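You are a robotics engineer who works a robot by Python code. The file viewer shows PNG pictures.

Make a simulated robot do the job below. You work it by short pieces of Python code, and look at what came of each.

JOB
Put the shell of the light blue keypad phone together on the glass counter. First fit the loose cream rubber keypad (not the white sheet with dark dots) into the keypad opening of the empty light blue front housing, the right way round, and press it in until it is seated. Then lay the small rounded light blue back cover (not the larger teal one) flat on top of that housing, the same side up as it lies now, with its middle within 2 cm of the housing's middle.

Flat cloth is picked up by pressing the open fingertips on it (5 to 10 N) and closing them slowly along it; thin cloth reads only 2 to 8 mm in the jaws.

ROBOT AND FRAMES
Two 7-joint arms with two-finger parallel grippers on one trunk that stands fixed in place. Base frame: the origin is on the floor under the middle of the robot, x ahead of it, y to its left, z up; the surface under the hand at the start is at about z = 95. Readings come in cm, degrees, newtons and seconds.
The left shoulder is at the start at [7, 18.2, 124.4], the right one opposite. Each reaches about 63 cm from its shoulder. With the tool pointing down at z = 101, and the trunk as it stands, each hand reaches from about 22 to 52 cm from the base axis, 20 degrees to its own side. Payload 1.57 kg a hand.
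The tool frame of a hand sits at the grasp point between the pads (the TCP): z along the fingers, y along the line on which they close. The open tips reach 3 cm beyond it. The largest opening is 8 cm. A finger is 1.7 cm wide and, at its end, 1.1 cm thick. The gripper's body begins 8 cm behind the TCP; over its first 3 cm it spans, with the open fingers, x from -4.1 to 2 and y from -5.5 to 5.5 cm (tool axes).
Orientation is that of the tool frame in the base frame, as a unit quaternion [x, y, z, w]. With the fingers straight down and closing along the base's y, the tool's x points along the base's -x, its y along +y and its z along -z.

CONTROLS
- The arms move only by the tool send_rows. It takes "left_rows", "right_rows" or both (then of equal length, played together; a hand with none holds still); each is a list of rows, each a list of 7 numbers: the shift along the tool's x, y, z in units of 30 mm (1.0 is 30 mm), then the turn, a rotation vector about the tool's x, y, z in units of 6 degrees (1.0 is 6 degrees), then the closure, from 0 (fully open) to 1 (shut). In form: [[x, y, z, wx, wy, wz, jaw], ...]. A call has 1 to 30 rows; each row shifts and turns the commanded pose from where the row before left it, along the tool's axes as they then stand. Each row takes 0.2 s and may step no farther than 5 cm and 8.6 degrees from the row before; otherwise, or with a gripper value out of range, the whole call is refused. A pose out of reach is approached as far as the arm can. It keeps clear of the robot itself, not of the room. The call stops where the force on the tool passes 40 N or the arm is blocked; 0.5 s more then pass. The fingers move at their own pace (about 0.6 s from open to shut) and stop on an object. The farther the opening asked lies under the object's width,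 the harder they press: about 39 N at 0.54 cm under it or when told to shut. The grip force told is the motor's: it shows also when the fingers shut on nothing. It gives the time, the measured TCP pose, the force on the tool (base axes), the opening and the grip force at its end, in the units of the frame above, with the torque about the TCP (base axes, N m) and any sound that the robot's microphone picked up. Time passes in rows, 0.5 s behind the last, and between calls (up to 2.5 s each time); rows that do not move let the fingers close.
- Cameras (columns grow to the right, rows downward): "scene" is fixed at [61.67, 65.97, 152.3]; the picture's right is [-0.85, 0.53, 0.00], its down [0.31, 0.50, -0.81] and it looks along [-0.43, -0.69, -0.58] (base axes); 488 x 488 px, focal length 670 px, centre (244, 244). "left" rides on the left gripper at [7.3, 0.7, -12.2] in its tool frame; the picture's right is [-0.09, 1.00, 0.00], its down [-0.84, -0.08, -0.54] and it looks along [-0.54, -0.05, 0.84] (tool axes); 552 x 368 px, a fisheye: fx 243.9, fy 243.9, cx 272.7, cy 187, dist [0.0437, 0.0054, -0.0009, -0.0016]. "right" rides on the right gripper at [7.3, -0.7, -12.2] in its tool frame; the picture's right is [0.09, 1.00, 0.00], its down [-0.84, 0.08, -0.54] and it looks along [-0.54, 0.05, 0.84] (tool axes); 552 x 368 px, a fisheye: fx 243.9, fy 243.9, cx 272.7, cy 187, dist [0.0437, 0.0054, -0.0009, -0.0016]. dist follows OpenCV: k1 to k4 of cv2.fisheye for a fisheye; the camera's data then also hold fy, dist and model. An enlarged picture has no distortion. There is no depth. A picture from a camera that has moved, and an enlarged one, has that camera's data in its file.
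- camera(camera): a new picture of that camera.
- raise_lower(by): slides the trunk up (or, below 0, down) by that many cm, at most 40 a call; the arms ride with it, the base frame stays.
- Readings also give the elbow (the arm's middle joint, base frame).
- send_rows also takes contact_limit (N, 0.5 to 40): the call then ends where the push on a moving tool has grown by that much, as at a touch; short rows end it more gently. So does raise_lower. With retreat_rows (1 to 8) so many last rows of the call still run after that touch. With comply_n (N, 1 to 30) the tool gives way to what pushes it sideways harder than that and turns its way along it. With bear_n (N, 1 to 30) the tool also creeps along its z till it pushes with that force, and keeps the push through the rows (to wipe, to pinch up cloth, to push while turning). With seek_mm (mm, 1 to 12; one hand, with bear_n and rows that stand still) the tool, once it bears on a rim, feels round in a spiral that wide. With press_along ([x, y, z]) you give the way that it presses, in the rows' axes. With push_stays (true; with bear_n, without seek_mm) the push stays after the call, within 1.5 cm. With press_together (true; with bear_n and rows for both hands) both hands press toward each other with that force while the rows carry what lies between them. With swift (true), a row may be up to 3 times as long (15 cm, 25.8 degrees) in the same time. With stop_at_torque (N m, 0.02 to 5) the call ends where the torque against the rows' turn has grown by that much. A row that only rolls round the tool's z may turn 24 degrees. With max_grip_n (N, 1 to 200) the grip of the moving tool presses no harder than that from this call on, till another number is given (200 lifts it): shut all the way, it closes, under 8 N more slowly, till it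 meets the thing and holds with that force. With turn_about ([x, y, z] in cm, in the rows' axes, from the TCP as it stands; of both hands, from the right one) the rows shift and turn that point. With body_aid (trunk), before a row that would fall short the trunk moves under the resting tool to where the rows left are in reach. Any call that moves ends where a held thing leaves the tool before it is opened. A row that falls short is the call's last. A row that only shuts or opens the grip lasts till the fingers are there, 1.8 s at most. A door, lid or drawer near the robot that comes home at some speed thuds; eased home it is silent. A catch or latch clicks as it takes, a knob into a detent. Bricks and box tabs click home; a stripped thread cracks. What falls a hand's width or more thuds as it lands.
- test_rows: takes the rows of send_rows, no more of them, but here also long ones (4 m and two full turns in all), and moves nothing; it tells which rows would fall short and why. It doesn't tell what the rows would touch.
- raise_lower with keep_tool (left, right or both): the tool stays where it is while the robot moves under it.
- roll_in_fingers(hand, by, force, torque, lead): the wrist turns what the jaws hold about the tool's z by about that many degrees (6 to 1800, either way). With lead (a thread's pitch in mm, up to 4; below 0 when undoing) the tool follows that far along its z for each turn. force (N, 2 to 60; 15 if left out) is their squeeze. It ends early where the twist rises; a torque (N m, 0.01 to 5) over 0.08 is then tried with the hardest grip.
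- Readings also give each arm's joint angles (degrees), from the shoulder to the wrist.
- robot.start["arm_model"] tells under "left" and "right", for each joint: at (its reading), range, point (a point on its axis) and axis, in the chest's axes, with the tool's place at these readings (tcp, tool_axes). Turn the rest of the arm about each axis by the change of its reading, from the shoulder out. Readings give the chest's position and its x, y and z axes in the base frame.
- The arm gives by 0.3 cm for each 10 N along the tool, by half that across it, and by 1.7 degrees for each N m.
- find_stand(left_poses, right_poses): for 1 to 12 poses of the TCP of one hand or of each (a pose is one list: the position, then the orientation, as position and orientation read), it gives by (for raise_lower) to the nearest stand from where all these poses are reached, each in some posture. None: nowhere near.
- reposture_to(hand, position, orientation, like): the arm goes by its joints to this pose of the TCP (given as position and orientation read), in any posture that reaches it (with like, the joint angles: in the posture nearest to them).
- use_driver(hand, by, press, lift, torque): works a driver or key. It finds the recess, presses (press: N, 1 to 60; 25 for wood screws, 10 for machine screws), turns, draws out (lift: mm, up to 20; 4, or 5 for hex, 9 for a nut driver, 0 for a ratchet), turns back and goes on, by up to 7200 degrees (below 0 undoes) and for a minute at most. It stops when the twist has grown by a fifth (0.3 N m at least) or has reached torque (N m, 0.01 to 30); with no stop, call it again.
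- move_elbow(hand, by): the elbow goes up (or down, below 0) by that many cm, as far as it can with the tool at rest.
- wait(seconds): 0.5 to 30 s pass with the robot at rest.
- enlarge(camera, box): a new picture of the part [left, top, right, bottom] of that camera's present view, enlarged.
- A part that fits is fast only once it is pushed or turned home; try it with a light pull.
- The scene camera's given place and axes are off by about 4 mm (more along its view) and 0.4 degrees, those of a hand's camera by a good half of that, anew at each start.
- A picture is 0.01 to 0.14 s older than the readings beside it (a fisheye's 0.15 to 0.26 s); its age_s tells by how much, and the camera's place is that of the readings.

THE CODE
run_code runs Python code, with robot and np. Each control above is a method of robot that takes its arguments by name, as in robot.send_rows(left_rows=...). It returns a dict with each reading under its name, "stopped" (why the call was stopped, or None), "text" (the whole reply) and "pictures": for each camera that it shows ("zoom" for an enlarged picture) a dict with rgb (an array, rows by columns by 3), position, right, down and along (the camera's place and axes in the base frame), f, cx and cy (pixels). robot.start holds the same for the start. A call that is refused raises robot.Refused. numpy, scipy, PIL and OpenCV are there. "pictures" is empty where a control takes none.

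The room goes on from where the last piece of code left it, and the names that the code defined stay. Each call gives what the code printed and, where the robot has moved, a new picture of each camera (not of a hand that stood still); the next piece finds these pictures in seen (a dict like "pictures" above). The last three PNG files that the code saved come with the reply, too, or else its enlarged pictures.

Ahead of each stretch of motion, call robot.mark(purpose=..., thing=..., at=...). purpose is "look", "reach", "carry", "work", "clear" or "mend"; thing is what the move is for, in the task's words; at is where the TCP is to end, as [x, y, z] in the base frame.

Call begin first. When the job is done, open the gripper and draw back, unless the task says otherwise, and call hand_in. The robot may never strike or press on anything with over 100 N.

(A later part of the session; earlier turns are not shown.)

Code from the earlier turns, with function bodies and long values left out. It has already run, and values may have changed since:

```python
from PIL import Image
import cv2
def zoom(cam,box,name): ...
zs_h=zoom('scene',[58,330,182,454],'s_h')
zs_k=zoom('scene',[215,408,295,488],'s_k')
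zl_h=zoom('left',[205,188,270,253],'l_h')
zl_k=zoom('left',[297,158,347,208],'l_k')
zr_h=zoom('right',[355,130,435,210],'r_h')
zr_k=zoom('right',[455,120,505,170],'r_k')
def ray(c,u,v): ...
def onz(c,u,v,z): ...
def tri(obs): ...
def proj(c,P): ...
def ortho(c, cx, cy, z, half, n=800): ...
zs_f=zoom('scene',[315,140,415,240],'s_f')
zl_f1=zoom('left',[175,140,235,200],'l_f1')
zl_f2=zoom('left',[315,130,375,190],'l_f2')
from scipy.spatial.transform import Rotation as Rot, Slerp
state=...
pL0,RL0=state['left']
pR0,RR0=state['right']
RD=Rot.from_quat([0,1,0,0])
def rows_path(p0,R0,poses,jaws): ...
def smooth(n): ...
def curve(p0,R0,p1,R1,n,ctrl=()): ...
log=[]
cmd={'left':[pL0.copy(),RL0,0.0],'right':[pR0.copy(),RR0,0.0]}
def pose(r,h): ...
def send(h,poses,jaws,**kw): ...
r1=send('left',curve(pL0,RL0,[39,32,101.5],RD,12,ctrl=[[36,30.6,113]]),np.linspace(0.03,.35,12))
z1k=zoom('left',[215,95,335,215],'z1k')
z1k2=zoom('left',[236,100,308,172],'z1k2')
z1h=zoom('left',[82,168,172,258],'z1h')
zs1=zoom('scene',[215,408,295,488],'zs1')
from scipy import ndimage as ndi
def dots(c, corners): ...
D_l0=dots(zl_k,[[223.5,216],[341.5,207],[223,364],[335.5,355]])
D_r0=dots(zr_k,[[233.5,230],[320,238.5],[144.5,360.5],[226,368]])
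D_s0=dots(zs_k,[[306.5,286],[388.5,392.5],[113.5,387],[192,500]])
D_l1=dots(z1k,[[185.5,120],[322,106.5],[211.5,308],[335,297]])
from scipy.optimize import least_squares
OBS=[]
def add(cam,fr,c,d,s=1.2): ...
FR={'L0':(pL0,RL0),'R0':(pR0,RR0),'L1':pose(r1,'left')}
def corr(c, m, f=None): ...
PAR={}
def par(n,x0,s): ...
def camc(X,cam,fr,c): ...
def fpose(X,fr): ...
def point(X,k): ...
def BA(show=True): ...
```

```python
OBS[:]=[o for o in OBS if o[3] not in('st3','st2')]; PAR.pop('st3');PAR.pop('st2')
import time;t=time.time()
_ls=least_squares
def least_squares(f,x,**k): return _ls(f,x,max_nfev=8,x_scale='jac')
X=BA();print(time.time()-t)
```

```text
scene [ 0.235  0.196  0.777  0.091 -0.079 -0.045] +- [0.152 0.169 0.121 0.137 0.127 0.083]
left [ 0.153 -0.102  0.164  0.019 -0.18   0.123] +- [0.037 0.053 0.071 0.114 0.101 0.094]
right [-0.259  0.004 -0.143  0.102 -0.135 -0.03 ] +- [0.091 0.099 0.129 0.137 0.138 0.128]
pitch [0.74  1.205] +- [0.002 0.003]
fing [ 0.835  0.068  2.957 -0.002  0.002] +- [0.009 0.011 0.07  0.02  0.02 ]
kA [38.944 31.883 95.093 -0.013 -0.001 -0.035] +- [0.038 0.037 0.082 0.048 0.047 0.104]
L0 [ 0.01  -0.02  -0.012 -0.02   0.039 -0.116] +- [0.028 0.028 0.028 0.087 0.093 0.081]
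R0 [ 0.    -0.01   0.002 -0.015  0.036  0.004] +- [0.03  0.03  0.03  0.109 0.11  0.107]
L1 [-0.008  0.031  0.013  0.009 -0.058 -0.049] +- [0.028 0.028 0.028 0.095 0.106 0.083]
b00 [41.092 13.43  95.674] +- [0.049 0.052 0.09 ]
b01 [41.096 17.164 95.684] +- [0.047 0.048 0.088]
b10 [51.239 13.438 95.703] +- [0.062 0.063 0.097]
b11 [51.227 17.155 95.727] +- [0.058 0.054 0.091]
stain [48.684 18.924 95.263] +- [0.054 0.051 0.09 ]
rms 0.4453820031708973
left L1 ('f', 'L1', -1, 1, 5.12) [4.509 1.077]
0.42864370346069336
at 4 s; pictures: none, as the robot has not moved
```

```python
HV=[camc(X,'scene',None,zs_h),camc(X,'left','L0',zl_h),camc(X,'right','R0',zr_h),camc(X,'left','L1',z1h)]
def grid(im,cx,cy,half,step=.5):
    im=np.ascontiguousarray(im);n=im.shape[0];s=(n-1)/(2*half);o=im.copy()
    for x in np.arange(np.ceil((cx-half)/step)*step,cx+half,step):
        v=int(round((cx+half-x)*s));cv2.line(o,(0,v),(n,v),(255,255,0),1);cv2.putText(o,'%.1f'%x,(0,v-2),0,.4,(255,255,255),1);cv2.putText(im,'%.1f'%x,(0,v-2),0,.4,(255,255,255),1)
    for y in np.arange(np.ceil((cy-half)/step)*step,cy+half,step):
        u=int(round((cy+half-y)*s));cv2.line(o,(u,0),(u,n),(255,255,0),1);cv2.putText(o,'%.1f'%y,(u+1,10),0,.4,(255,255,255),1);cv2.putText(im,'%.1f'%y,(u+1,10),0,.4,(255,255,255),1)
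    return cv2.addWeighted(im,.7,o,.3,0)
def patch(c,x0,x1,y0,y1,z,res=.015):
    Xg,Yg=np.meshgrid(np.arange(x0,x1,res),np.arange(y0,y1,res),indexing='ij')
    uv=proj(c,np.stack([Xg,Yg,np.full_like(Xg,z)],-1)).astype(np.float32)
    return cv2.remap(c['rgb'],uv[...,0]-.5,uv[...,1]-.5,cv2.INTER_LINEAR).astype(float)
def sweep(V,box,zs,ch=1):
    out=[]
    for z in zs:
        ps=[patch(c,*box,z)[...,ch] for c in V]
        ps=[ndi.gaussian_filter(p,1.5)-ndi.gaussian_filter(p,8) for p in ps];ps=[(p-p.mean())/p.std() for p in ps]
        out.append(np.mean([(a*b).mean() for i,a in enumerate(ps) for b in ps[:i]]))
    i=np.argmax(out);return round(zs[i],2),round(out[i],2)
zz=np.arange(94.4,96.8,.02)
print('mat',sweep(HV,(47.6,49.4,18.4,19.9),zz,0))
print('rim+',sweep(HV,(46.3,50.3,17.0,17.6),zz),'rim-',sweep(HV,(46.3,49,12.95,13.6),zz))
print('rimk+',sweep(HV,(42,45.3,17.25,17.65),zz),'rimk-',sweep(HV,(42,45.3,12.95,13.35),zz))
print('rib',sweep(HV,(45.3,45.9,14.3,16.3),zz))
for z,nm in[(95.95,'o1'),(95.3,'o2')]:
    ims=[grid(ortho(c,43.4,15.3,z,3.4,680),43.4,15.3,3.4) for c in HV]
    Image.fromarray(np.vstack([np.hstack(ims[:2]),np.hstack(ims[2:])])).save(nm+'.png')
```

```text
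mat (np.float64(95.26), np.float64(0.71))
rim+ (np.float64(95.78), np.float64(0.8)) rim- (np.float64(95.8), np.float64(0.68))
rimk+ (np.float64(95.78), np.float64(0.7)) rimk- (np.float64(95.8), np.float64(0.57))
rib (np.float64(95.52), np.float64(0.84))
at 4 s; pictures: o1.png, o2.png
```

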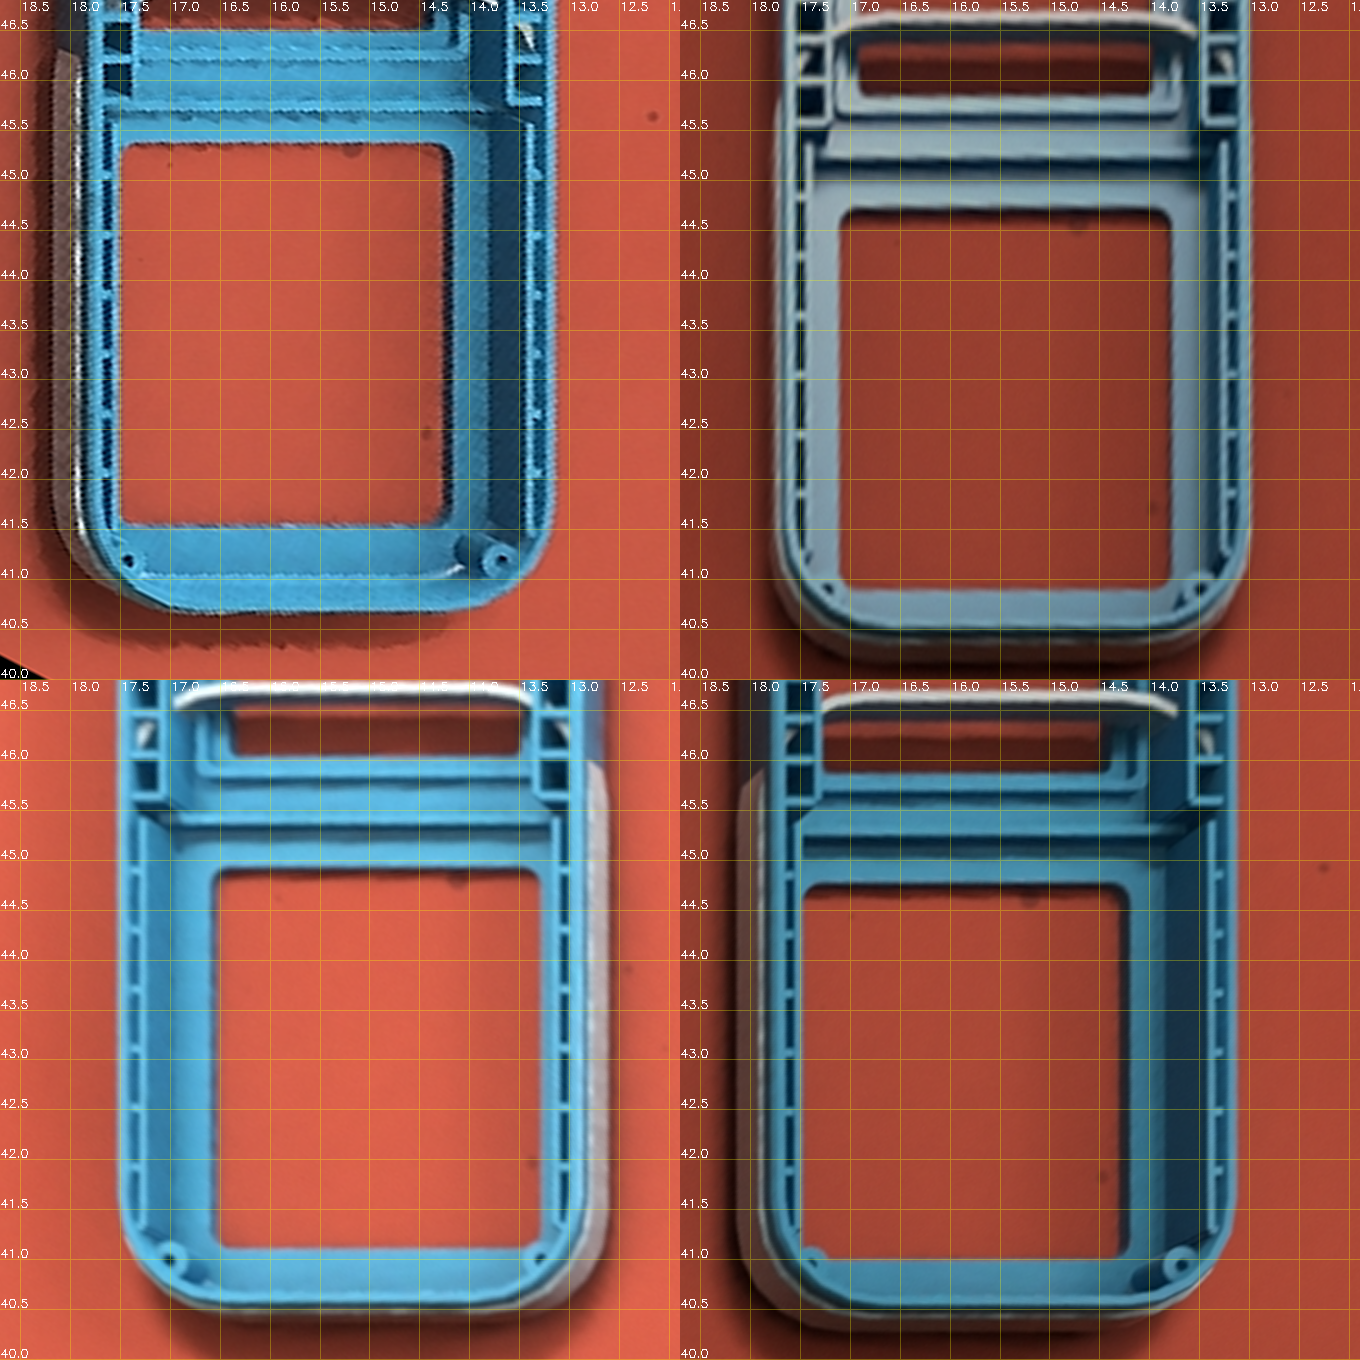

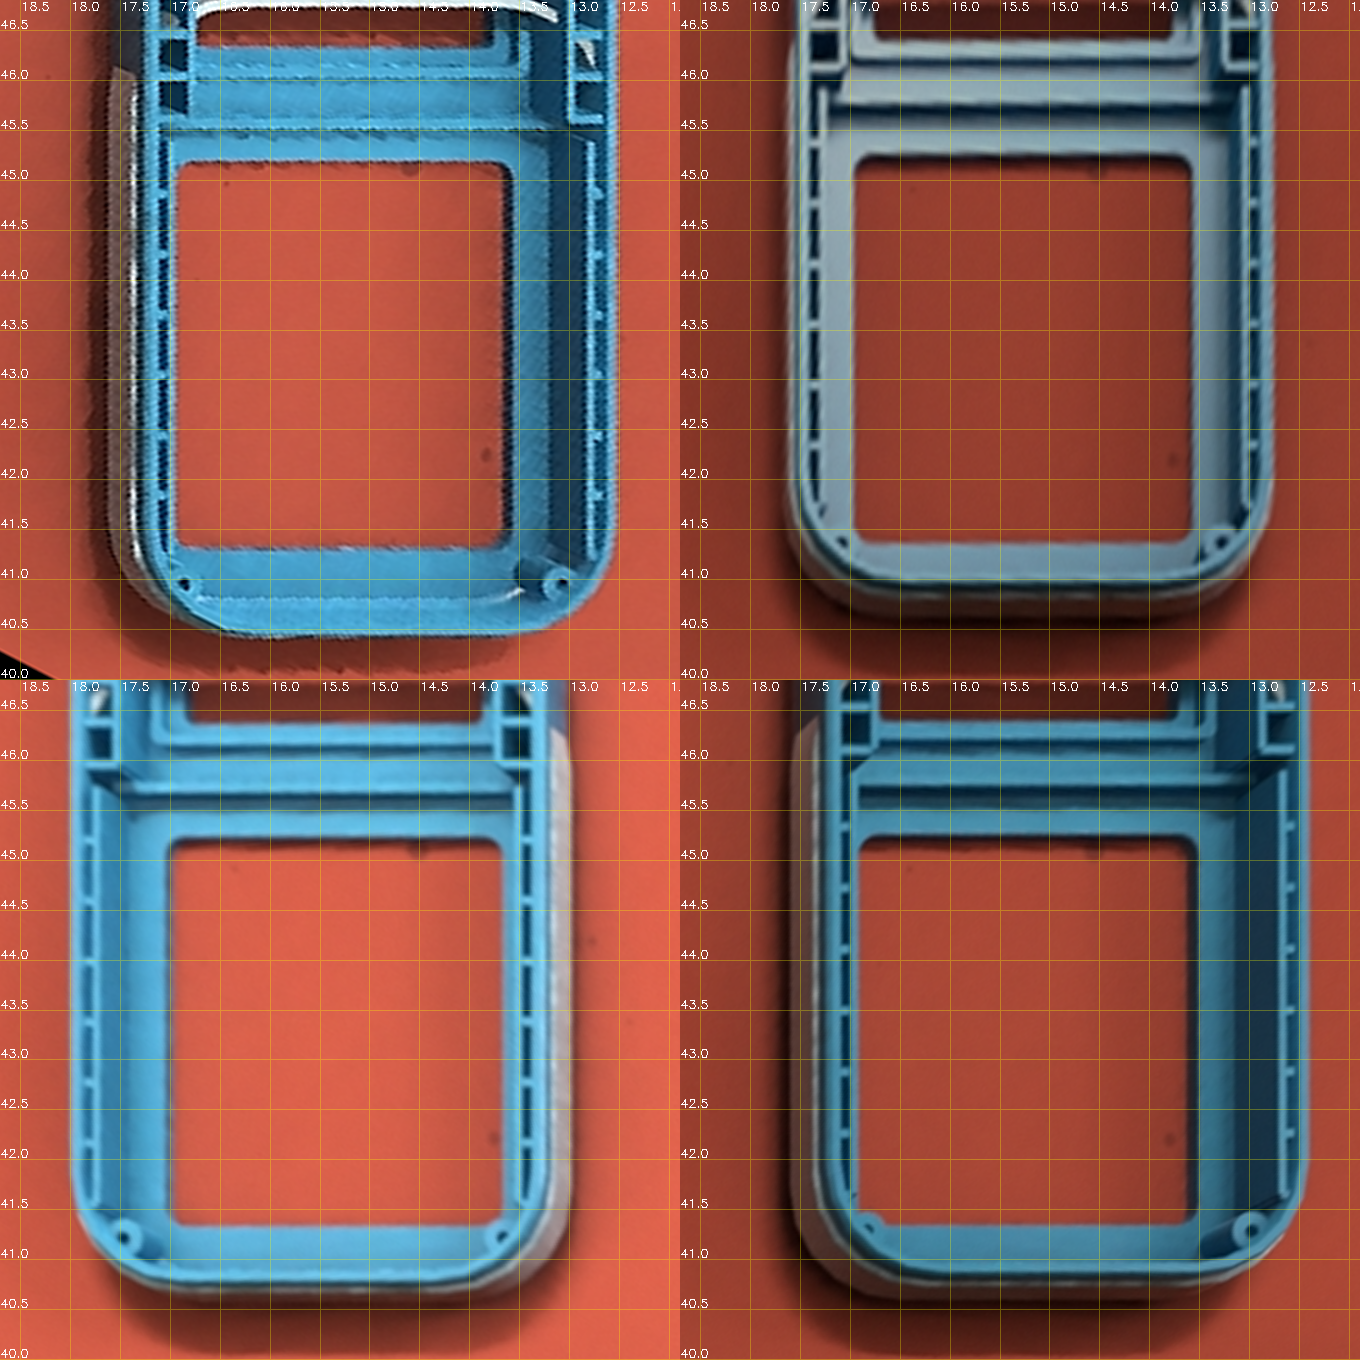

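```python
r=robot.camera(camera='left');print(r['text']);print(r.keys(), r['pictures']['left']['position'])
KV=[camc(X,'scene',None,zs_k),camc(X,'left','L0',zl_k),camc(X,'right','R0',zr_k),camc(X,'left','L1',z1k2)]
ims=[grid(ortho(c,38.95,31.9,95.07,2.8,680),38.95,31.9,2.8) for c in KV]
Image.fromarray(np.vstack([np.hstack(ims[:2]),np.hstack(ims[2:])])).save('o1.png')
```

```text
taken
dict_keys(['stopped', 'text', 'taken', 'pictures']) [ 31.61  32.57 113.82]
at 4 s; pictures: o1.png
```

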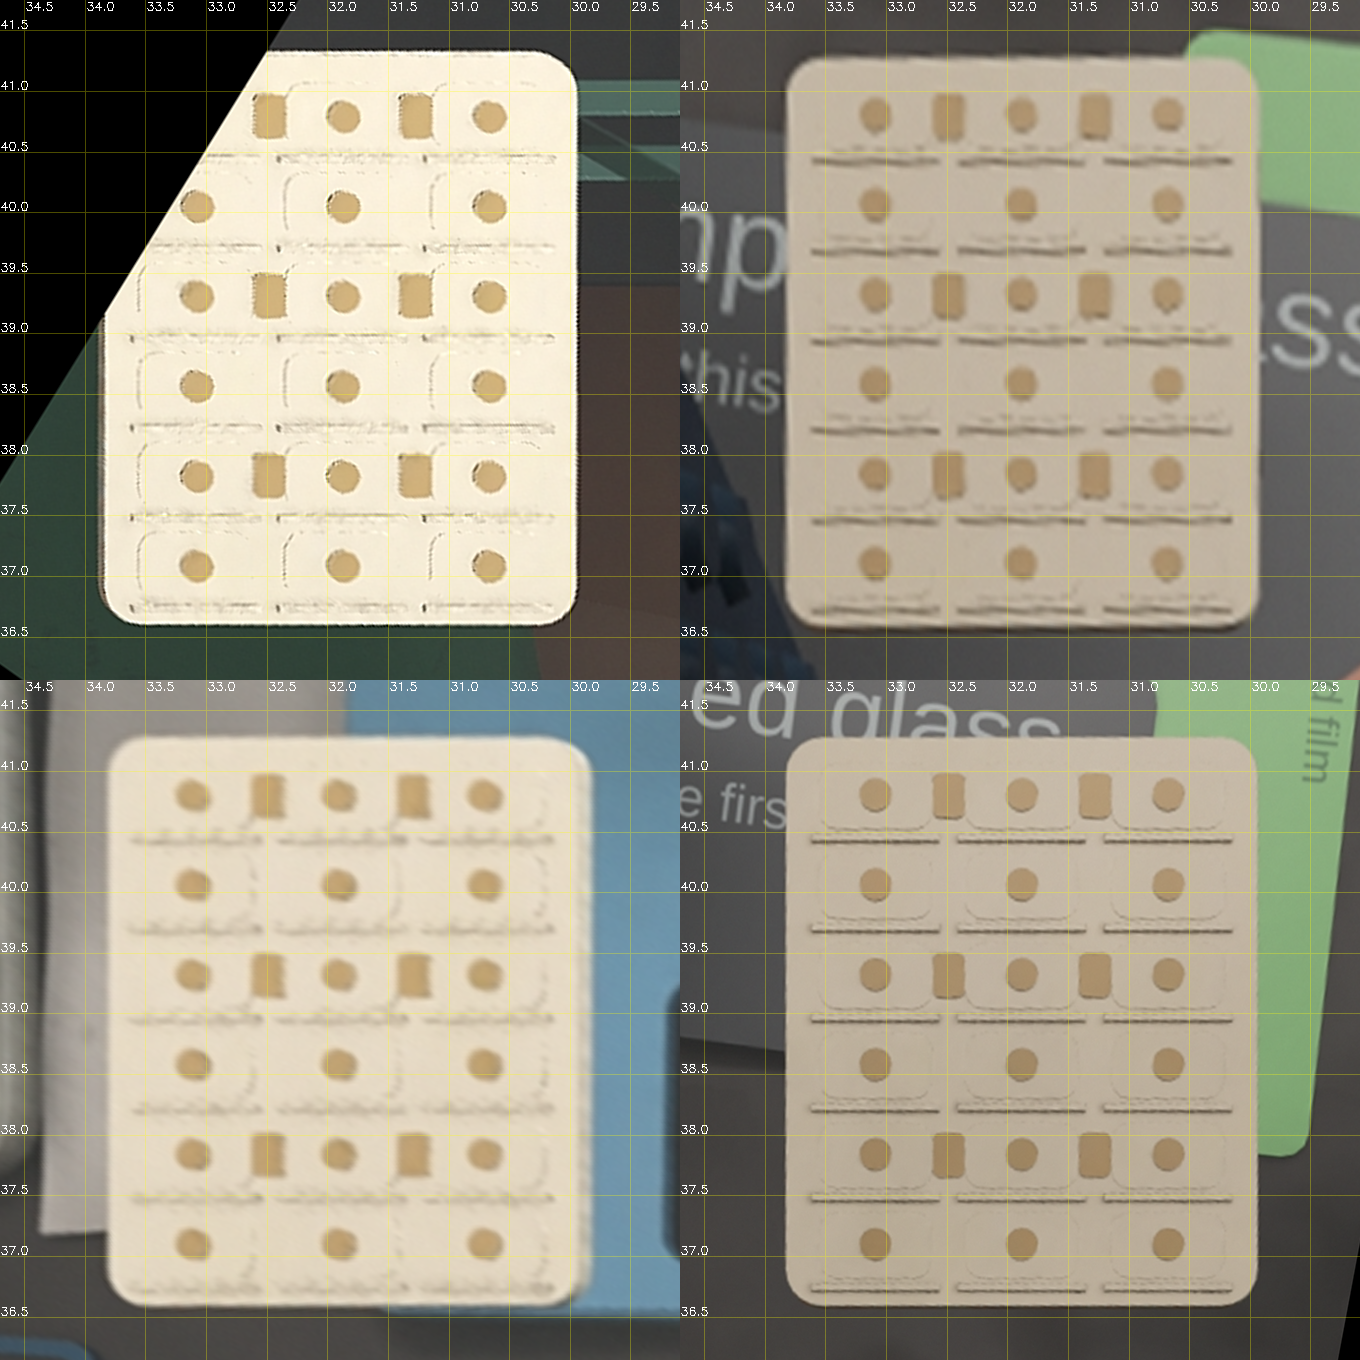

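```python
def sync(h): cmd[h][0],cmd[h][1]=state[h][0].copy(),state[h][1]
robot.mark(purpose='reach',thing='cream rubber keypad',at=[38.94,31.88,97.9])
sync('left')
r2=send('left',curve(*cmd['left'][:2],[38.94,31.88,98.35],RD,6),np.linspace(.37,.42,6),contact_limit=3)
z2k=zoom('left',[228,130,318,220],'z2k')
zs2=zoom('scene',[215,408,295,488],'zs2')
```

```text
t: 5.6
left_position: [38.99, 31.85, 98.2]
left_orientation: [0.002, 1.0, 0.002, 0.0]
left_force: [-0.2, -0.3, 0.3]
left_wrist_torque: [-0.04, 0.01, -0.01]
left_finger_gap: 4.79
left_gripper_force: 0.0
left_joint angles: [-62.0, 131.3, 28.2, 81.7, -61.9, 55.8, -165.9]
left_elbow: [21.22, 33.82, 129.88]
right_position: [37.77, -4.13, 114.81]
right_orientation: [0.0, 1.0, -0.001, -0.001]
right_force: [-0.2, -0.4, -0.2]
right_wrist_torque: [-0.01, -0.01, -0.01]
right_finger_gap: 8.02
right_gripper_force: 0.1
right_joint angles: [108.2, 14.1, -86.2, 78.5, -74.1, 101.3, -113.5]
right_elbow: [27.48, -21.15, 131.44]
left joints allow a turn about the tool's z of: [0.0, -350.0]
trunk travel left (down, up): [-88.1, 5.9]
chest position: [0.34, 0.28, 124.42]
chest axes: [[1.0, 0.0, -0.0031], [0.0, 1.0, -0.0013], [0.0031, 0.0013, 1.0]]
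z2k (552, 552, 3) {'position': array([ 31.71,  32.54, 110.32]), 'right': array([0.094, 0.996, 0.003]), 'down': array([ 0.837, -0.08 ,  0.541]), 'along': array([ 0.539, -0.048, -0.841]), 'f': 1457.1, 'cx': 274.0, 'cy': 350.2, 'age_s': 0.182}
zs2 (488, 488, 3) {'position': array([ 61.67,  65.97, 152.3 ]), 'right': array([-0.85 ,  0.527,  0.   ]), 'down': array([ 0.308,  0.497, -0.811]), 'along': array([-0.427, -0.69 , -0.585]), 'f': 4089.3, 'cx': 176.9, 'cy': -1000.4, 'age_s': 0.079}
at 6 s; pictures: scene, left, z2k.png, zs2.png
```

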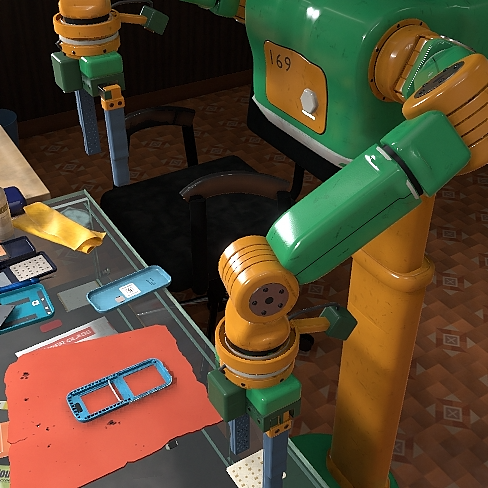

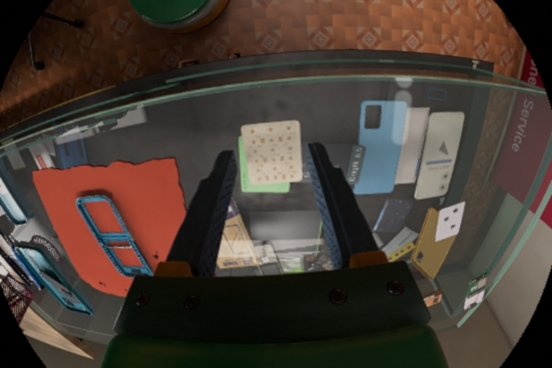

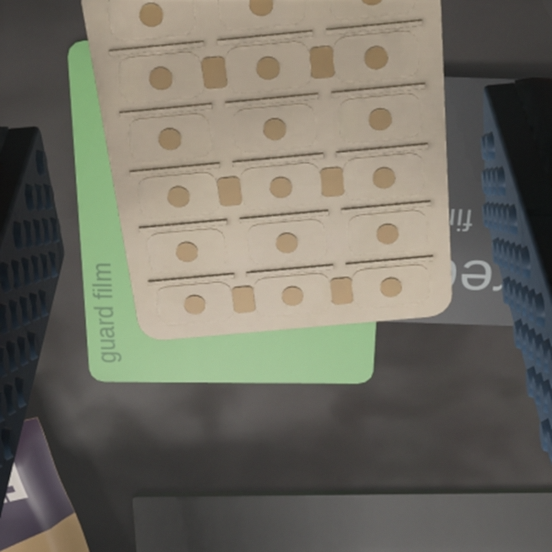

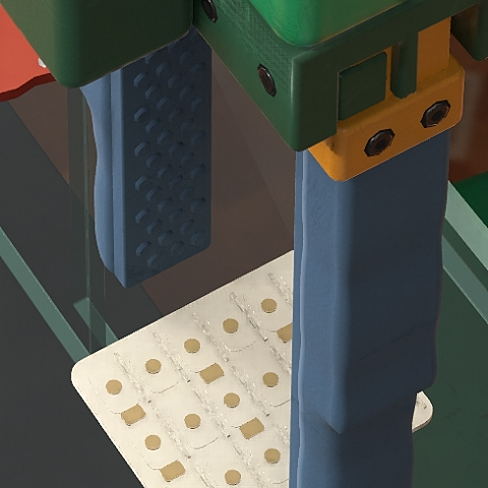

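```python
z2k=robot.enlarge(camera='left',box=[222,110,324,212])['pictures']['zoom']
FR['L2']=pose(r2,'left')
def autodots(c,cam,key):
    cc=corr(c,X[cam]); return dots(c,[proj(cc,point(X,key+k)) for k in[(0,0),(0,2),(5,0),(5,2)]])
def redots(c,cam,key):
    D=autodots(c,cam,key); return dots(c,[D[k] for k in[(0,0),(0,2),(5,0),(5,2)]])
add('left','L2',z2k,{('k','A')+k:v for k,v in redots(z2k,'left',('k','A')).items()},.6)
add('scene',None,zs2,{('f','L2',1,-1,4.79):(211,245),('f','L2',-1,-1,4.79):(125,289)},2)
X=BA()
p,R=fpose(X,'L2');print(R.inv().apply(X['kA'][:3]-p),p,np.degrees((R*RD.inv()).as_rotvec()))
im=z2k['rgb'].copy();cc=camc(X,'left','L2',z2k)
for sx in(1,-1):
  for sy in(1,-1):
    u,v=proj(cc,point(X,('f','L2',sx,sy,4.79)));cv2.circle(im,(int(u),int(v)),2,(255,0,0),-1)
Image.fromarray(im).resize((1104,1104),Image.LANCZOS).save('o1.png')
```

```text
scene [ 0.306  0.27   0.545  0.11  -0.142 -0.164] +- [0.149 0.165 0.109 0.133 0.124 0.075]
left [ 0.101 -0.063  0.05   0.074 -0.061  0.1  ] +- [0.036 0.052 0.068 0.106 0.094 0.09 ]
right [-0.337  0.001 -0.132  0.104 -0.099 -0.074] +- [0.088 0.099 0.128 0.136 0.137 0.127]
pitch [0.742 1.209] +- [0.001 0.003]
fing [ 0.838  0.076  2.967 -0.001  0.004] +- [0.008 0.01  0.07  0.02  0.02 ]
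kA [38.931 31.96  94.971 -0.01   0.019  0.087] +- [0.031 0.03  0.077 0.048 0.047 0.097]
L0 [-0.003 -0.015 -0.024 -0.064  0.132 -0.08 ] +- [0.028 0.028 0.028 0.084 0.09  0.074]
R0 [ 0.    -0.014  0.002 -0.002  0.037  0.031] +- [0.03  0.03  0.03  0.109 0.11  0.107]
L1 [-0.016  0.107 -0.074  0.124  0.042  0.009] +- [0.021 0.021 0.023 0.092 0.103 0.076]
b00 [41.118 13.432 95.546] +- [0.044 0.046 0.085]
b01 [41.115 17.179 95.56 ] +- [0.041 0.042 0.083]
b10 [51.311 13.456 95.547] +- [0.055 0.057 0.092]
b11 [51.289 17.195 95.585] +- [0.05  0.048 0.086]
stain [48.732 18.966 95.125] +- [0.046 0.045 0.085]
L2 [ 0.021 -0.08   0.1   -0.016 -0.171 -0.096] +- [0.022 0.022 0.024 0.11  0.111 0.084]
rms 0.6395652425591771
left L0 ('f', 'L0', -1, 1, 8.0) [-5.02  -7.539]
left L1 ('f', 'L1', -1, 1, 5.12) [4.916 0.224]
scene None ('f', 'L2', 1, -1, 4.79) [-5.942 -4.966]
scene None ('f', 'L2', -1, -1, 4.79) [-6.696 -5.381]
[0.091 0.177 3.33 ] [39.011 31.77  98.3  ] [ 0.214 -0.171 -0.325]
at 6 s; pictures: o1.png
```

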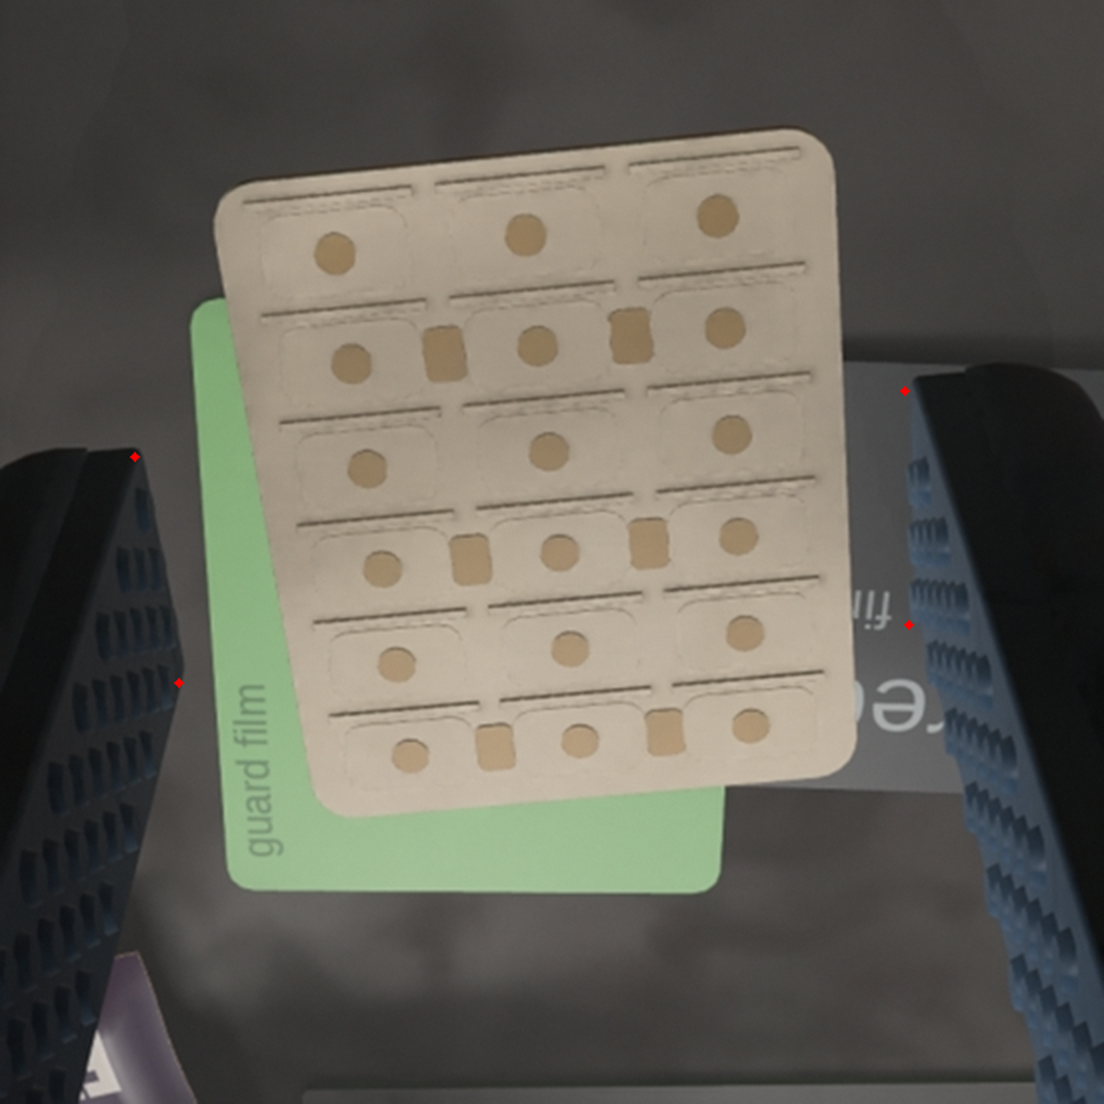

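```python
_BA=BA
def BA(show=True):
    for fr in FR:
        par(fr,[0]*6,1); PAR[fr][1]=np.array([.13,.13,.13,.25,.25,.25])
    return _BA(show)
X=BA()
p,R=fpose(X,'L2');print(R.inv().apply(X['kA'][:3]-p),p,np.degrees((R*RD.inv()).as_rotvec()))
```

```text
scene [ 0.298  0.299  0.773  0.099 -0.129 -0.163] +- [0.17  0.176 0.233 0.139 0.136 0.123]
left [ 0.075 -0.1    0.121 -0.043  0.024  0.076] +- [0.044 0.058 0.079 0.139 0.13  0.102]
right [-0.119  0.007 -0.052  0.053 -0.056 -0.031] +- [0.125 0.121 0.169 0.163 0.164 0.164]
pitch [0.74  1.203] +- [0.003 0.004]
fing [ 0.834  0.059  2.949 -0.001  0.   ] +- [0.009 0.014 0.072 0.02  0.02 ]
kA [38.946 31.986 95.066  0.001  0.007  0.072] +- [0.078 0.079 0.111 0.048 0.048 0.136]
L0 [ 0.034 -0.012 -0.098  0.023  0.111 -0.13 ] +- [0.088 0.086 0.088 0.141 0.152 0.128]
R0 [ 0.005 -0.089  0.015 -0.039  0.085  0.035] +- [0.114 0.114 0.118 0.181 0.186 0.178]
L1 [-0.004  0.14  -0.04   0.047 -0.011 -0.083] +- [0.075 0.076 0.078 0.15  0.182 0.126]
b00 [41.122 13.54  95.617] +- [0.087 0.092 0.116]
b01 [41.12  17.272 95.635] +- [0.084 0.086 0.114]
b10 [51.265 13.57  95.646] +- [0.104 0.103 0.123]
b11 [51.25  17.283 95.676] +- [0.101 0.094 0.117]
stain [48.704 19.048 95.216] +- [0.095 0.09  0.117]
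L2 [ 0.017 -0.06   0.199  0.136 -0.315 -0.155] +- [0.076 0.078 0.083 0.198 0.201 0.136]
rms 0.5952827358888851
left L0 ('f', 'L0', -1, 1, 8.0) [-4.85  -7.102]
left L1 ('f', 'L1', -1, 1, 5.12) [4.592 0.47 ]
scene None ('f', 'L2', 1, -1, 4.79) [-5.198 -5.743]
scene None ('f', 'L2', -1, -1, 4.79) [-5.963 -6.402]
[0.081 0.175 3.334] [39.007 31.79  98.399] [ 0.366 -0.315 -0.384]
at 6 s; pictures: none, as the robot has not moved
```

```python
p0=cmd['left'][0].copy()
dz=np.cumsum([.12,.12,.1]+[.04]*14)
poses=[(p0+np.array([-.05,.12,0])*min(1,(i+1)/3)-[0,0,d],RD) for i,d in enumerate(dz)]
r3=send('left',poses,[.42]*len(poses),contact_limit=2.5)
z3k=zoom('left',[222,110,324,212],'z3k')
zs3=zoom('scene',[215,408,295,488],'zs3')
```

```text
t: 6.9
left_position: [38.9, 31.97, 98.12]
left_orientation: [0.002, 1.0, 0.002, 0.0]
left_force: [-0.2, 1.0, -0.6]
left_wrist_torque: [0.0, 0.0, -0.02]
left_finger_gap: 4.79
left_gripper_force: 0.1
left_joint angles: [-62.4, 131.2, 28.2, 81.5, -61.9, 55.6, -166.2]
left_elbow: [21.45, 33.88, 129.77]
right_position: [37.76, -4.14, 114.81]
right_orientation: [0.0, 1.0, -0.001, -0.002]
right_force: [0.5, -0.4, -0.1]
right_wrist_torque: [-0.01, 0.02, 0.01]
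right_finger_gap: 8.02
right_gripper_force: 0.2
right_joint angles: [108.2, 14.1, -86.2, 78.5, -74.1, 101.3, -113.5]
right_elbow: [27.48, -21.15, 131.44]
left joints allow a turn about the tool's z of: [0.0, -350.0]
trunk travel left (down, up): [-88.1, 5.9]
chest position: [0.33, 0.27, 124.42]
chest axes: [[1.0, 0.0, -0.003], [0.0, 1.0, -0.0013], [0.003, 0.0013, 1.0]]
stopped in row 4 (left hand): the force on the tool changed by as much as was asked; the commanded pose now lies on the row's line, as far along as the tool got
z3k (552, 552, 3) {'position': array([ 31.69,  32.53, 110.26]), 'right': array([0.093, 0.996, 0.003]), 'down': array([ 0.836, -0.08 ,  0.543]), 'along': array([ 0.541, -0.048, -0.84 ]), 'f': 1264.7, 'cx': 274.2, 'cy': 418.1, 'age_s': 0.167}
zs3 (488, 488, 3) {'position': array([ 61.67,  65.97, 152.3 ]), 'right': array([-0.85 ,  0.527,  0.   ]), 'down': array([ 0.308,  0.497, -0.811]), 'along': array([-0.427, -0.69 , -0.585]), 'f': 4089.3, 'cx': 176.9, 'cy': -1000.4, 'age_s': 0.063}
at 7 s; pictures: scene, z3k.png, zs3.png
```

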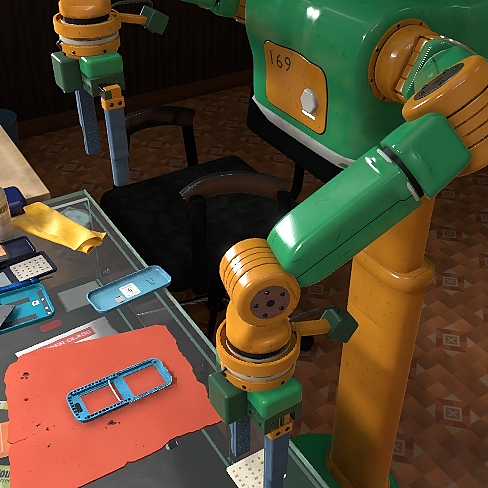

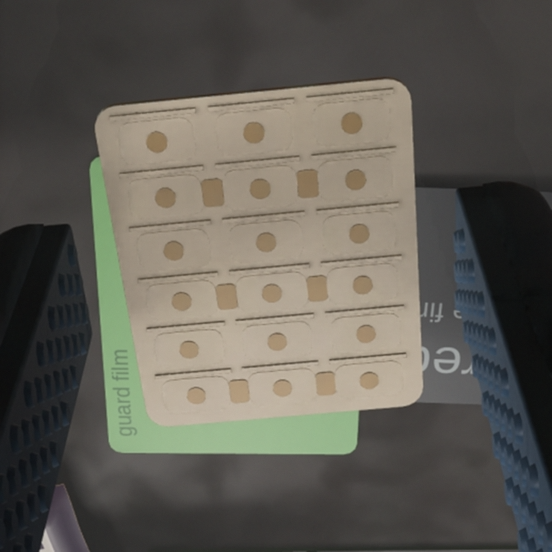

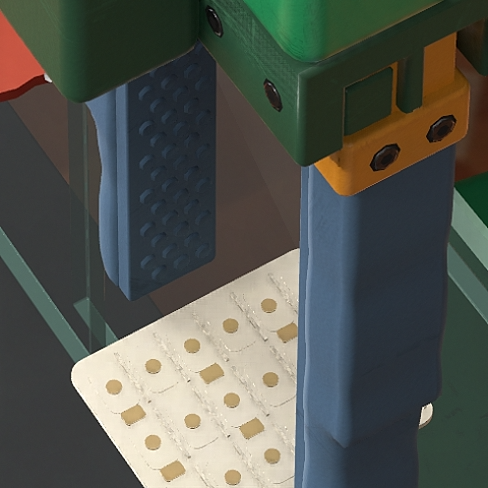

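```python
FR['L3']=pose(r3,'left')
add('left','L3',z3k,{('k','A')+k:v for k,v in redots(z3k,'left',('k','A')).items()},.6)
add('scene',None,zs3,{('f','L3',1,-1,4.79):(215.5,258),('f','L3',-1,-1,4.79):(130,301)},2)
X=BA(False)
for f in('L2','L3'):
    p,R=fpose(X,f);print(R.inv().apply(X['kA'][:3]-p),p,np.degrees((R*RD.inv()).as_rotvec()))
cs=camc(X,'scene',None,zs3);im=cv2.resize(zs3['rgb'],None,fx=3,fy=3,interpolation=cv2.INTER_CUBIC)
for sx in(1,-1):
    u,v=3*proj(cs,point(X,('f','L3',sx,-1,4.79)));cv2.circle(im,(int(u),int(v)),3,(255,0,0),-1)
Image.fromarray(im[500:1300,150:1100]).save('o1.png')
```

```text
rms 0.6044708028400434
left L0 ('f', 'L0', -1, 1, 8.0) [-4.996 -6.86 ]
left L1 ('f', 'L1', -1, 1, 5.12) [4.59  0.628]
scene None ('f', 'L2', 1, -1, 4.79) [-6.304 -6.03 ]
scene None ('f', 'L2', -1, -1, 4.79) [-6.991 -6.671]
scene None ('f', 'L3', 1, -1, 4.79) [5.169 1.682]
[0.088 0.183 3.331] [39.02  31.775 98.424] [ 0.362 -0.296 -0.345]
[-0.077 -0.059  2.941] [38.87  32.027 98.035] [ 0.224 -0.058 -0.343]
at 7 s; pictures: o1.png
```

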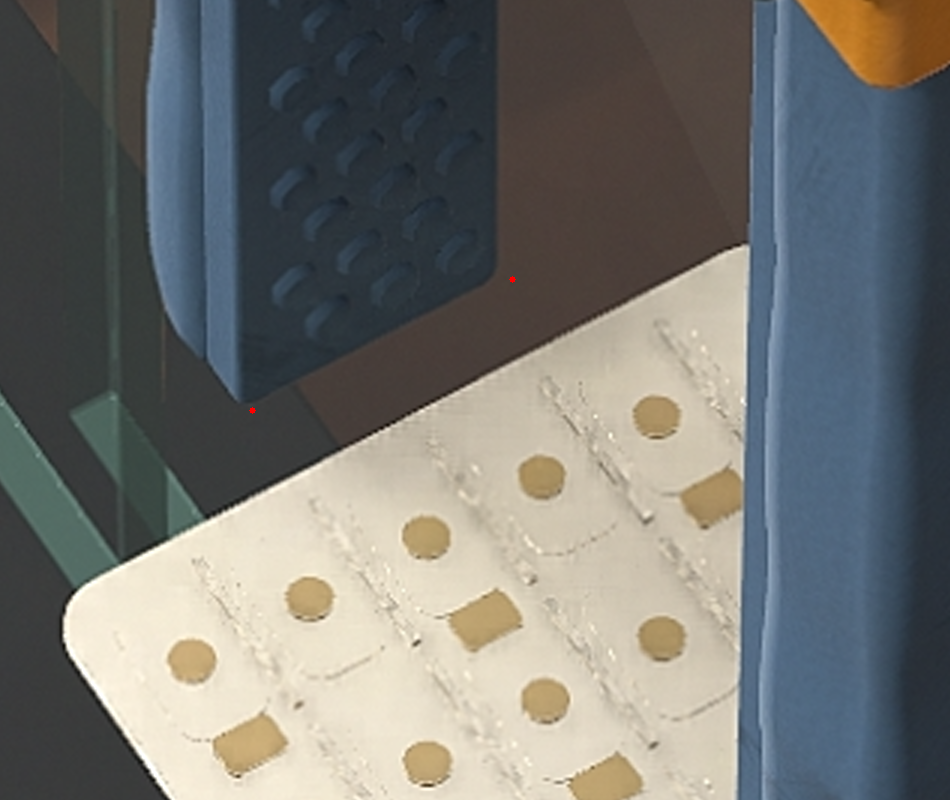

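```python
def brief(r,h='left'):
    print({k.replace(h+'_',''):r[k] for k in r if k=='t' or k=='stopped' or (k.startswith(h+'_') and 'elbow' not in k)})
    for l in r['text'].split('\n'):
        if not l.startswith(('t:','left_','right_','trunk','chest','stopped')): print('  ',l)
r4=robot.wait(seconds=0.5);brief(r4)
def enl(cam,box): return robot.enlarge(camera=cam,box=box)['pictures']['zoom']
z4k=enl('left',[222,110,324,212]);zs4=enl('scene',[215,408,295,488])
for z in(z2k,z3k,z4k):
    D=redots(z,'left',('k','A'));print(z['position'],z['f'],np.array([D[0,0],D[0,2],D[5,0]]).ravel())
Image.fromarray(np.hstack([zs2['rgb'],zs3['rgb'],zs4['rgb']])).save('o1.png')
```

```text
{'stopped': None, 't': 7.4, 'position': [38.91, 31.97, 98.12], 'orientation': [0.002, 1.0, 0.002, 0.0], 'force': [0.1, -0.5, 0.0], 'mean force': [-0.01, 0.09, -0.11], 'wrist_torque': [0.0, 0.03, -0.02], 'finger_gap': 4.79, 'gripper_force': 0.1, 'joint angles': [-62.4, 131.2, 28.2, 81.4, -61.9, 55.6, -166.2]}
[ 31.71  32.54 110.32] 1264.7 [167.596 127.14  358.911 108.359 205.289 377.956]
[ 31.69  32.53 110.26] 1264.7 [156.787 142.295 351.778 123.357 196.346 395.473]
[ 31.7   32.53 110.26] 1264.7 [156.76  142.447 351.542 123.474 196.256 395.359]
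at 7 s; pictures: scene, o1.png
```

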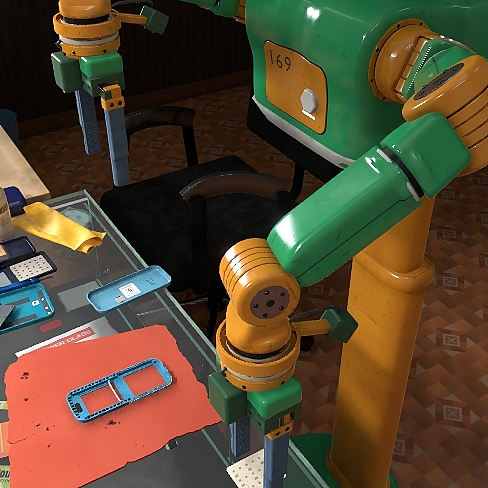

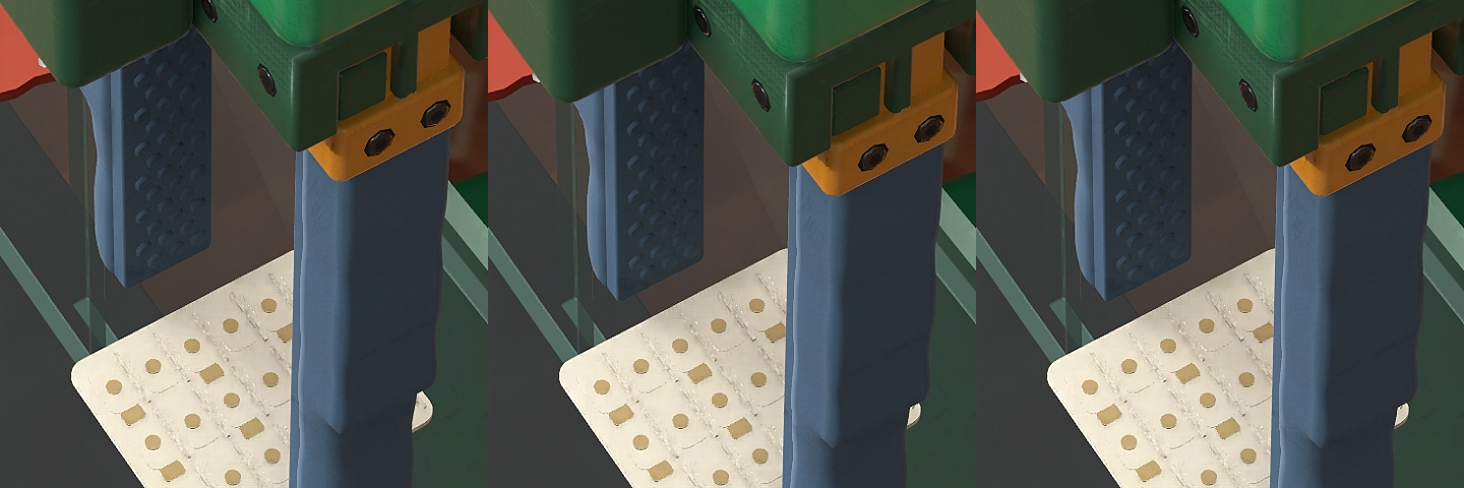

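```python
OBS[:]=[o for o in OBS if not(o[0]=='left' and o[1]=='L2')]
X=BA(False);print(X['kA'],X['left'],X['fing'])
p,R=fpose(X,'L3');print(R.inv().apply(X['kA'][:3]-p),p)
def raw(h,rows,**kw):
    r=robot.send_rows(**{h+'_rows':rows},**kw);state[h]=pose(r,h);sync(h);cmd[h][2]=rows[-1][6];log.append(r);brief(r,h);return r
robot.mark(purpose='reach',thing='cream rubber keypad',at=[38.91,31.97,98.05])
r5=raw('left',[[0,0,0,0,0,0,.42]]*5,bear_n=3)
z5k=enl('left',[222,110,324,212]);zs5=enl('scene',[215,408,295,488])
```

```text
rms 0.44355489559233563
left L1 ('f', 'L1', -1, 1, 5.12) [4.58  1.211]
[38.982 31.985 95.132 -0.002  0.001  0.047] [ 0.112 -0.116  0.119 -0.03  -0.033  0.118] [ 0.835  0.081  2.96  -0.002  0.   ]
[-0.075 -0.044  2.965] [38.899 32.016 98.097]
{'stopped': None, 't': 8.6, 'position': [38.88, 31.97, 98.08], 'orientation': [0.002, 1.0, 0.001, 0.001], 'force': [2.2, 0.6, 5.2], 'mean force': [0.51, 0.57, 2.5], 'wrist_torque': [-0.11, -0.05, 0.05], 'finger_gap': 4.82, 'gripper_force': 0.0, 'joint angles': [-62.5, 131.1, 28.2, 81.3, -61.8, 55.4, -166.4]}
   left joints allow a turn about the tool's z of: [0.0, -350.0]
at 9 s; pictures: scene, 037_zoom.png, 038_zoom.png
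```

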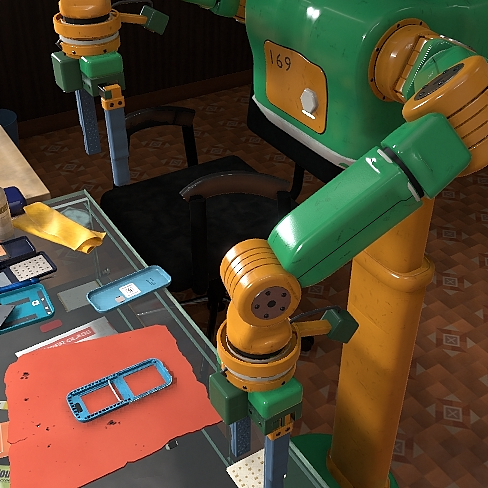

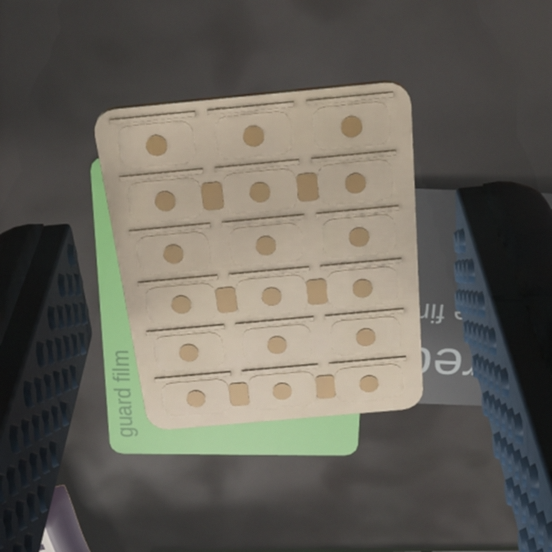

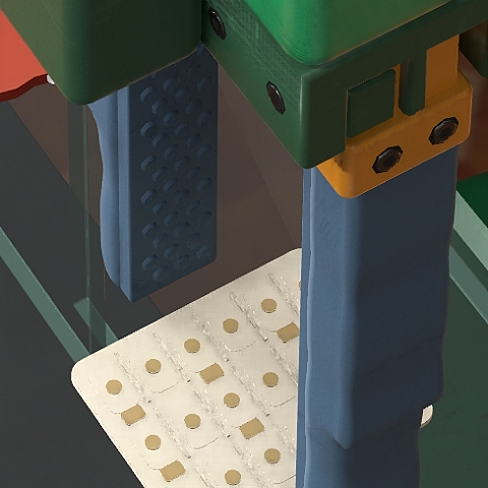

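```python
rows=[[0,0,0,.1/6,0,0,.46],[0,0,0,.1/6,0,0,.5],[0,0,0,0,0,0,.55],[0,0,0,0,0,0,.6],[0,0,0,0,0,0,.6]]
r6=raw('left',rows,max_grip_n=10)
z6k=enl('left',[222,110,324,212]);zs6=enl('scene',[215,408,295,488])
```

```text
{'stopped': None, 't': 9.9, 'position': [38.83, 31.99, 98.1], 'orientation': [0.0, 1.0, 0.0, -0.001], 'force': [-0.4, 1.2, 4.9], 'mean force': [-0.11, 1.32, 4.83], 'wrist_torque': [0.04, 0.01, 0.01], 'finger_gap': 3.82, 'gripper_force': 9.3, 'joint angles': [-62.7, 131.2, 28.4, 81.1, -61.6, 55.5, -166.5]}
   left joints allow a turn about the tool's z of: [0.0, -350.0]
at 10 s; pictures: scene, left, 041_zoom.png, 042_zoom.png
```

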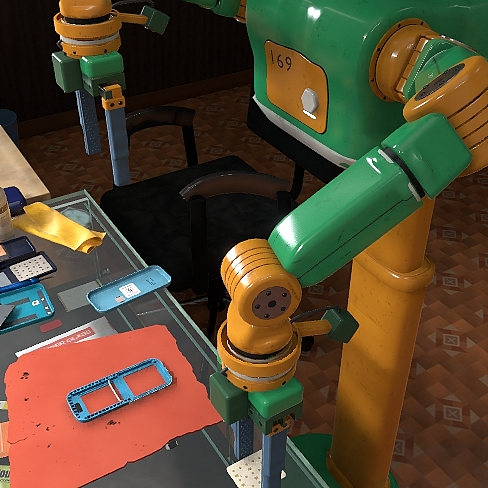

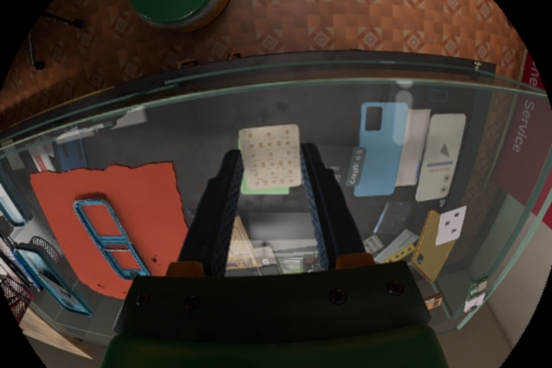

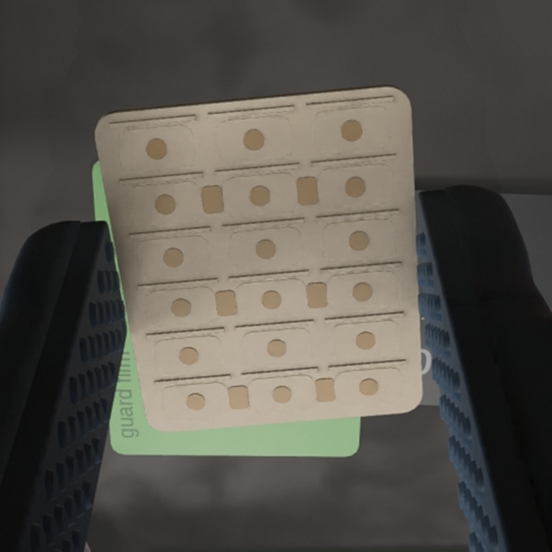

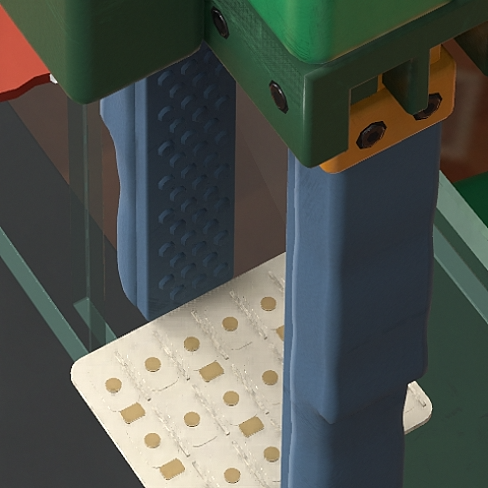

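```python
def send(h,poses,jaws,**kw):
    p,R,j=cmd[h]
    if np.isscalar(jaws): jaws=[jaws]*len(poses)
    rows=rows_path(p,R,poses,jaws)
    r=robot.send_rows(**{h+'_rows':rows},**kw)
    cmd[h]=[np.array(poses[-1][0],float),poses[-1][1],float(jaws[-1])]
    state[h]=pose(r,h); log.append(r)
    if r['stopped']: sync(h)
    brief(r,h); return r
robot.mark(purpose='carry',thing='cream rubber keypad',at=[39,31.8,101])
r7=send('left',curve(cmd['left'][0],RD,[39,31.8,101],RD,5,ctrl=[[38.85,32,100]]),.6)
z7k=enl('left',[222,110,324,212]);zs7=enl('scene',[215,408,295,488])
RT=Rot.from_euler('x',-55,degrees=True)*RD
look=curve(cmd['left'][0],RD,[41,25,112.5],RT,14)
print(robot.test_rows(left_rows=rows_path(cmd['left'][0],RD,look,[.6]*14))['text'])
```

```text
{'stopped': None, 't': 11.4, 'position': [39.28, 31.82, 100.75], 'orientation': [0.0, 1.0, -0.001, -0.001], 'force': [0.0, 0.0, -0.3], 'wrist_torque': [-0.01, -0.03, 0.01], 'finger_gap': 3.82, 'gripper_force': 8.7, 'joint angles': [-57.2, 130.8, 28.3, 82.2, -60.9, 60.3, -166.4]}
   left joints allow a turn about the tool's z of: [10.0, -350.0]
left hand would fall short: row 5, 6, 7, 8, 9, 10, 11, 12 (row 5: joint 1, 7 at its end (1 is at the shoulder); short by 1.0 cm and 5.0 degrees; another posture of the arm reaches the last pose; with body_aid the robot looks for a place from which the rows are in reach)
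at 11 s; pictures: scene, left, 045_zoom.png, 046_zoom.png
```

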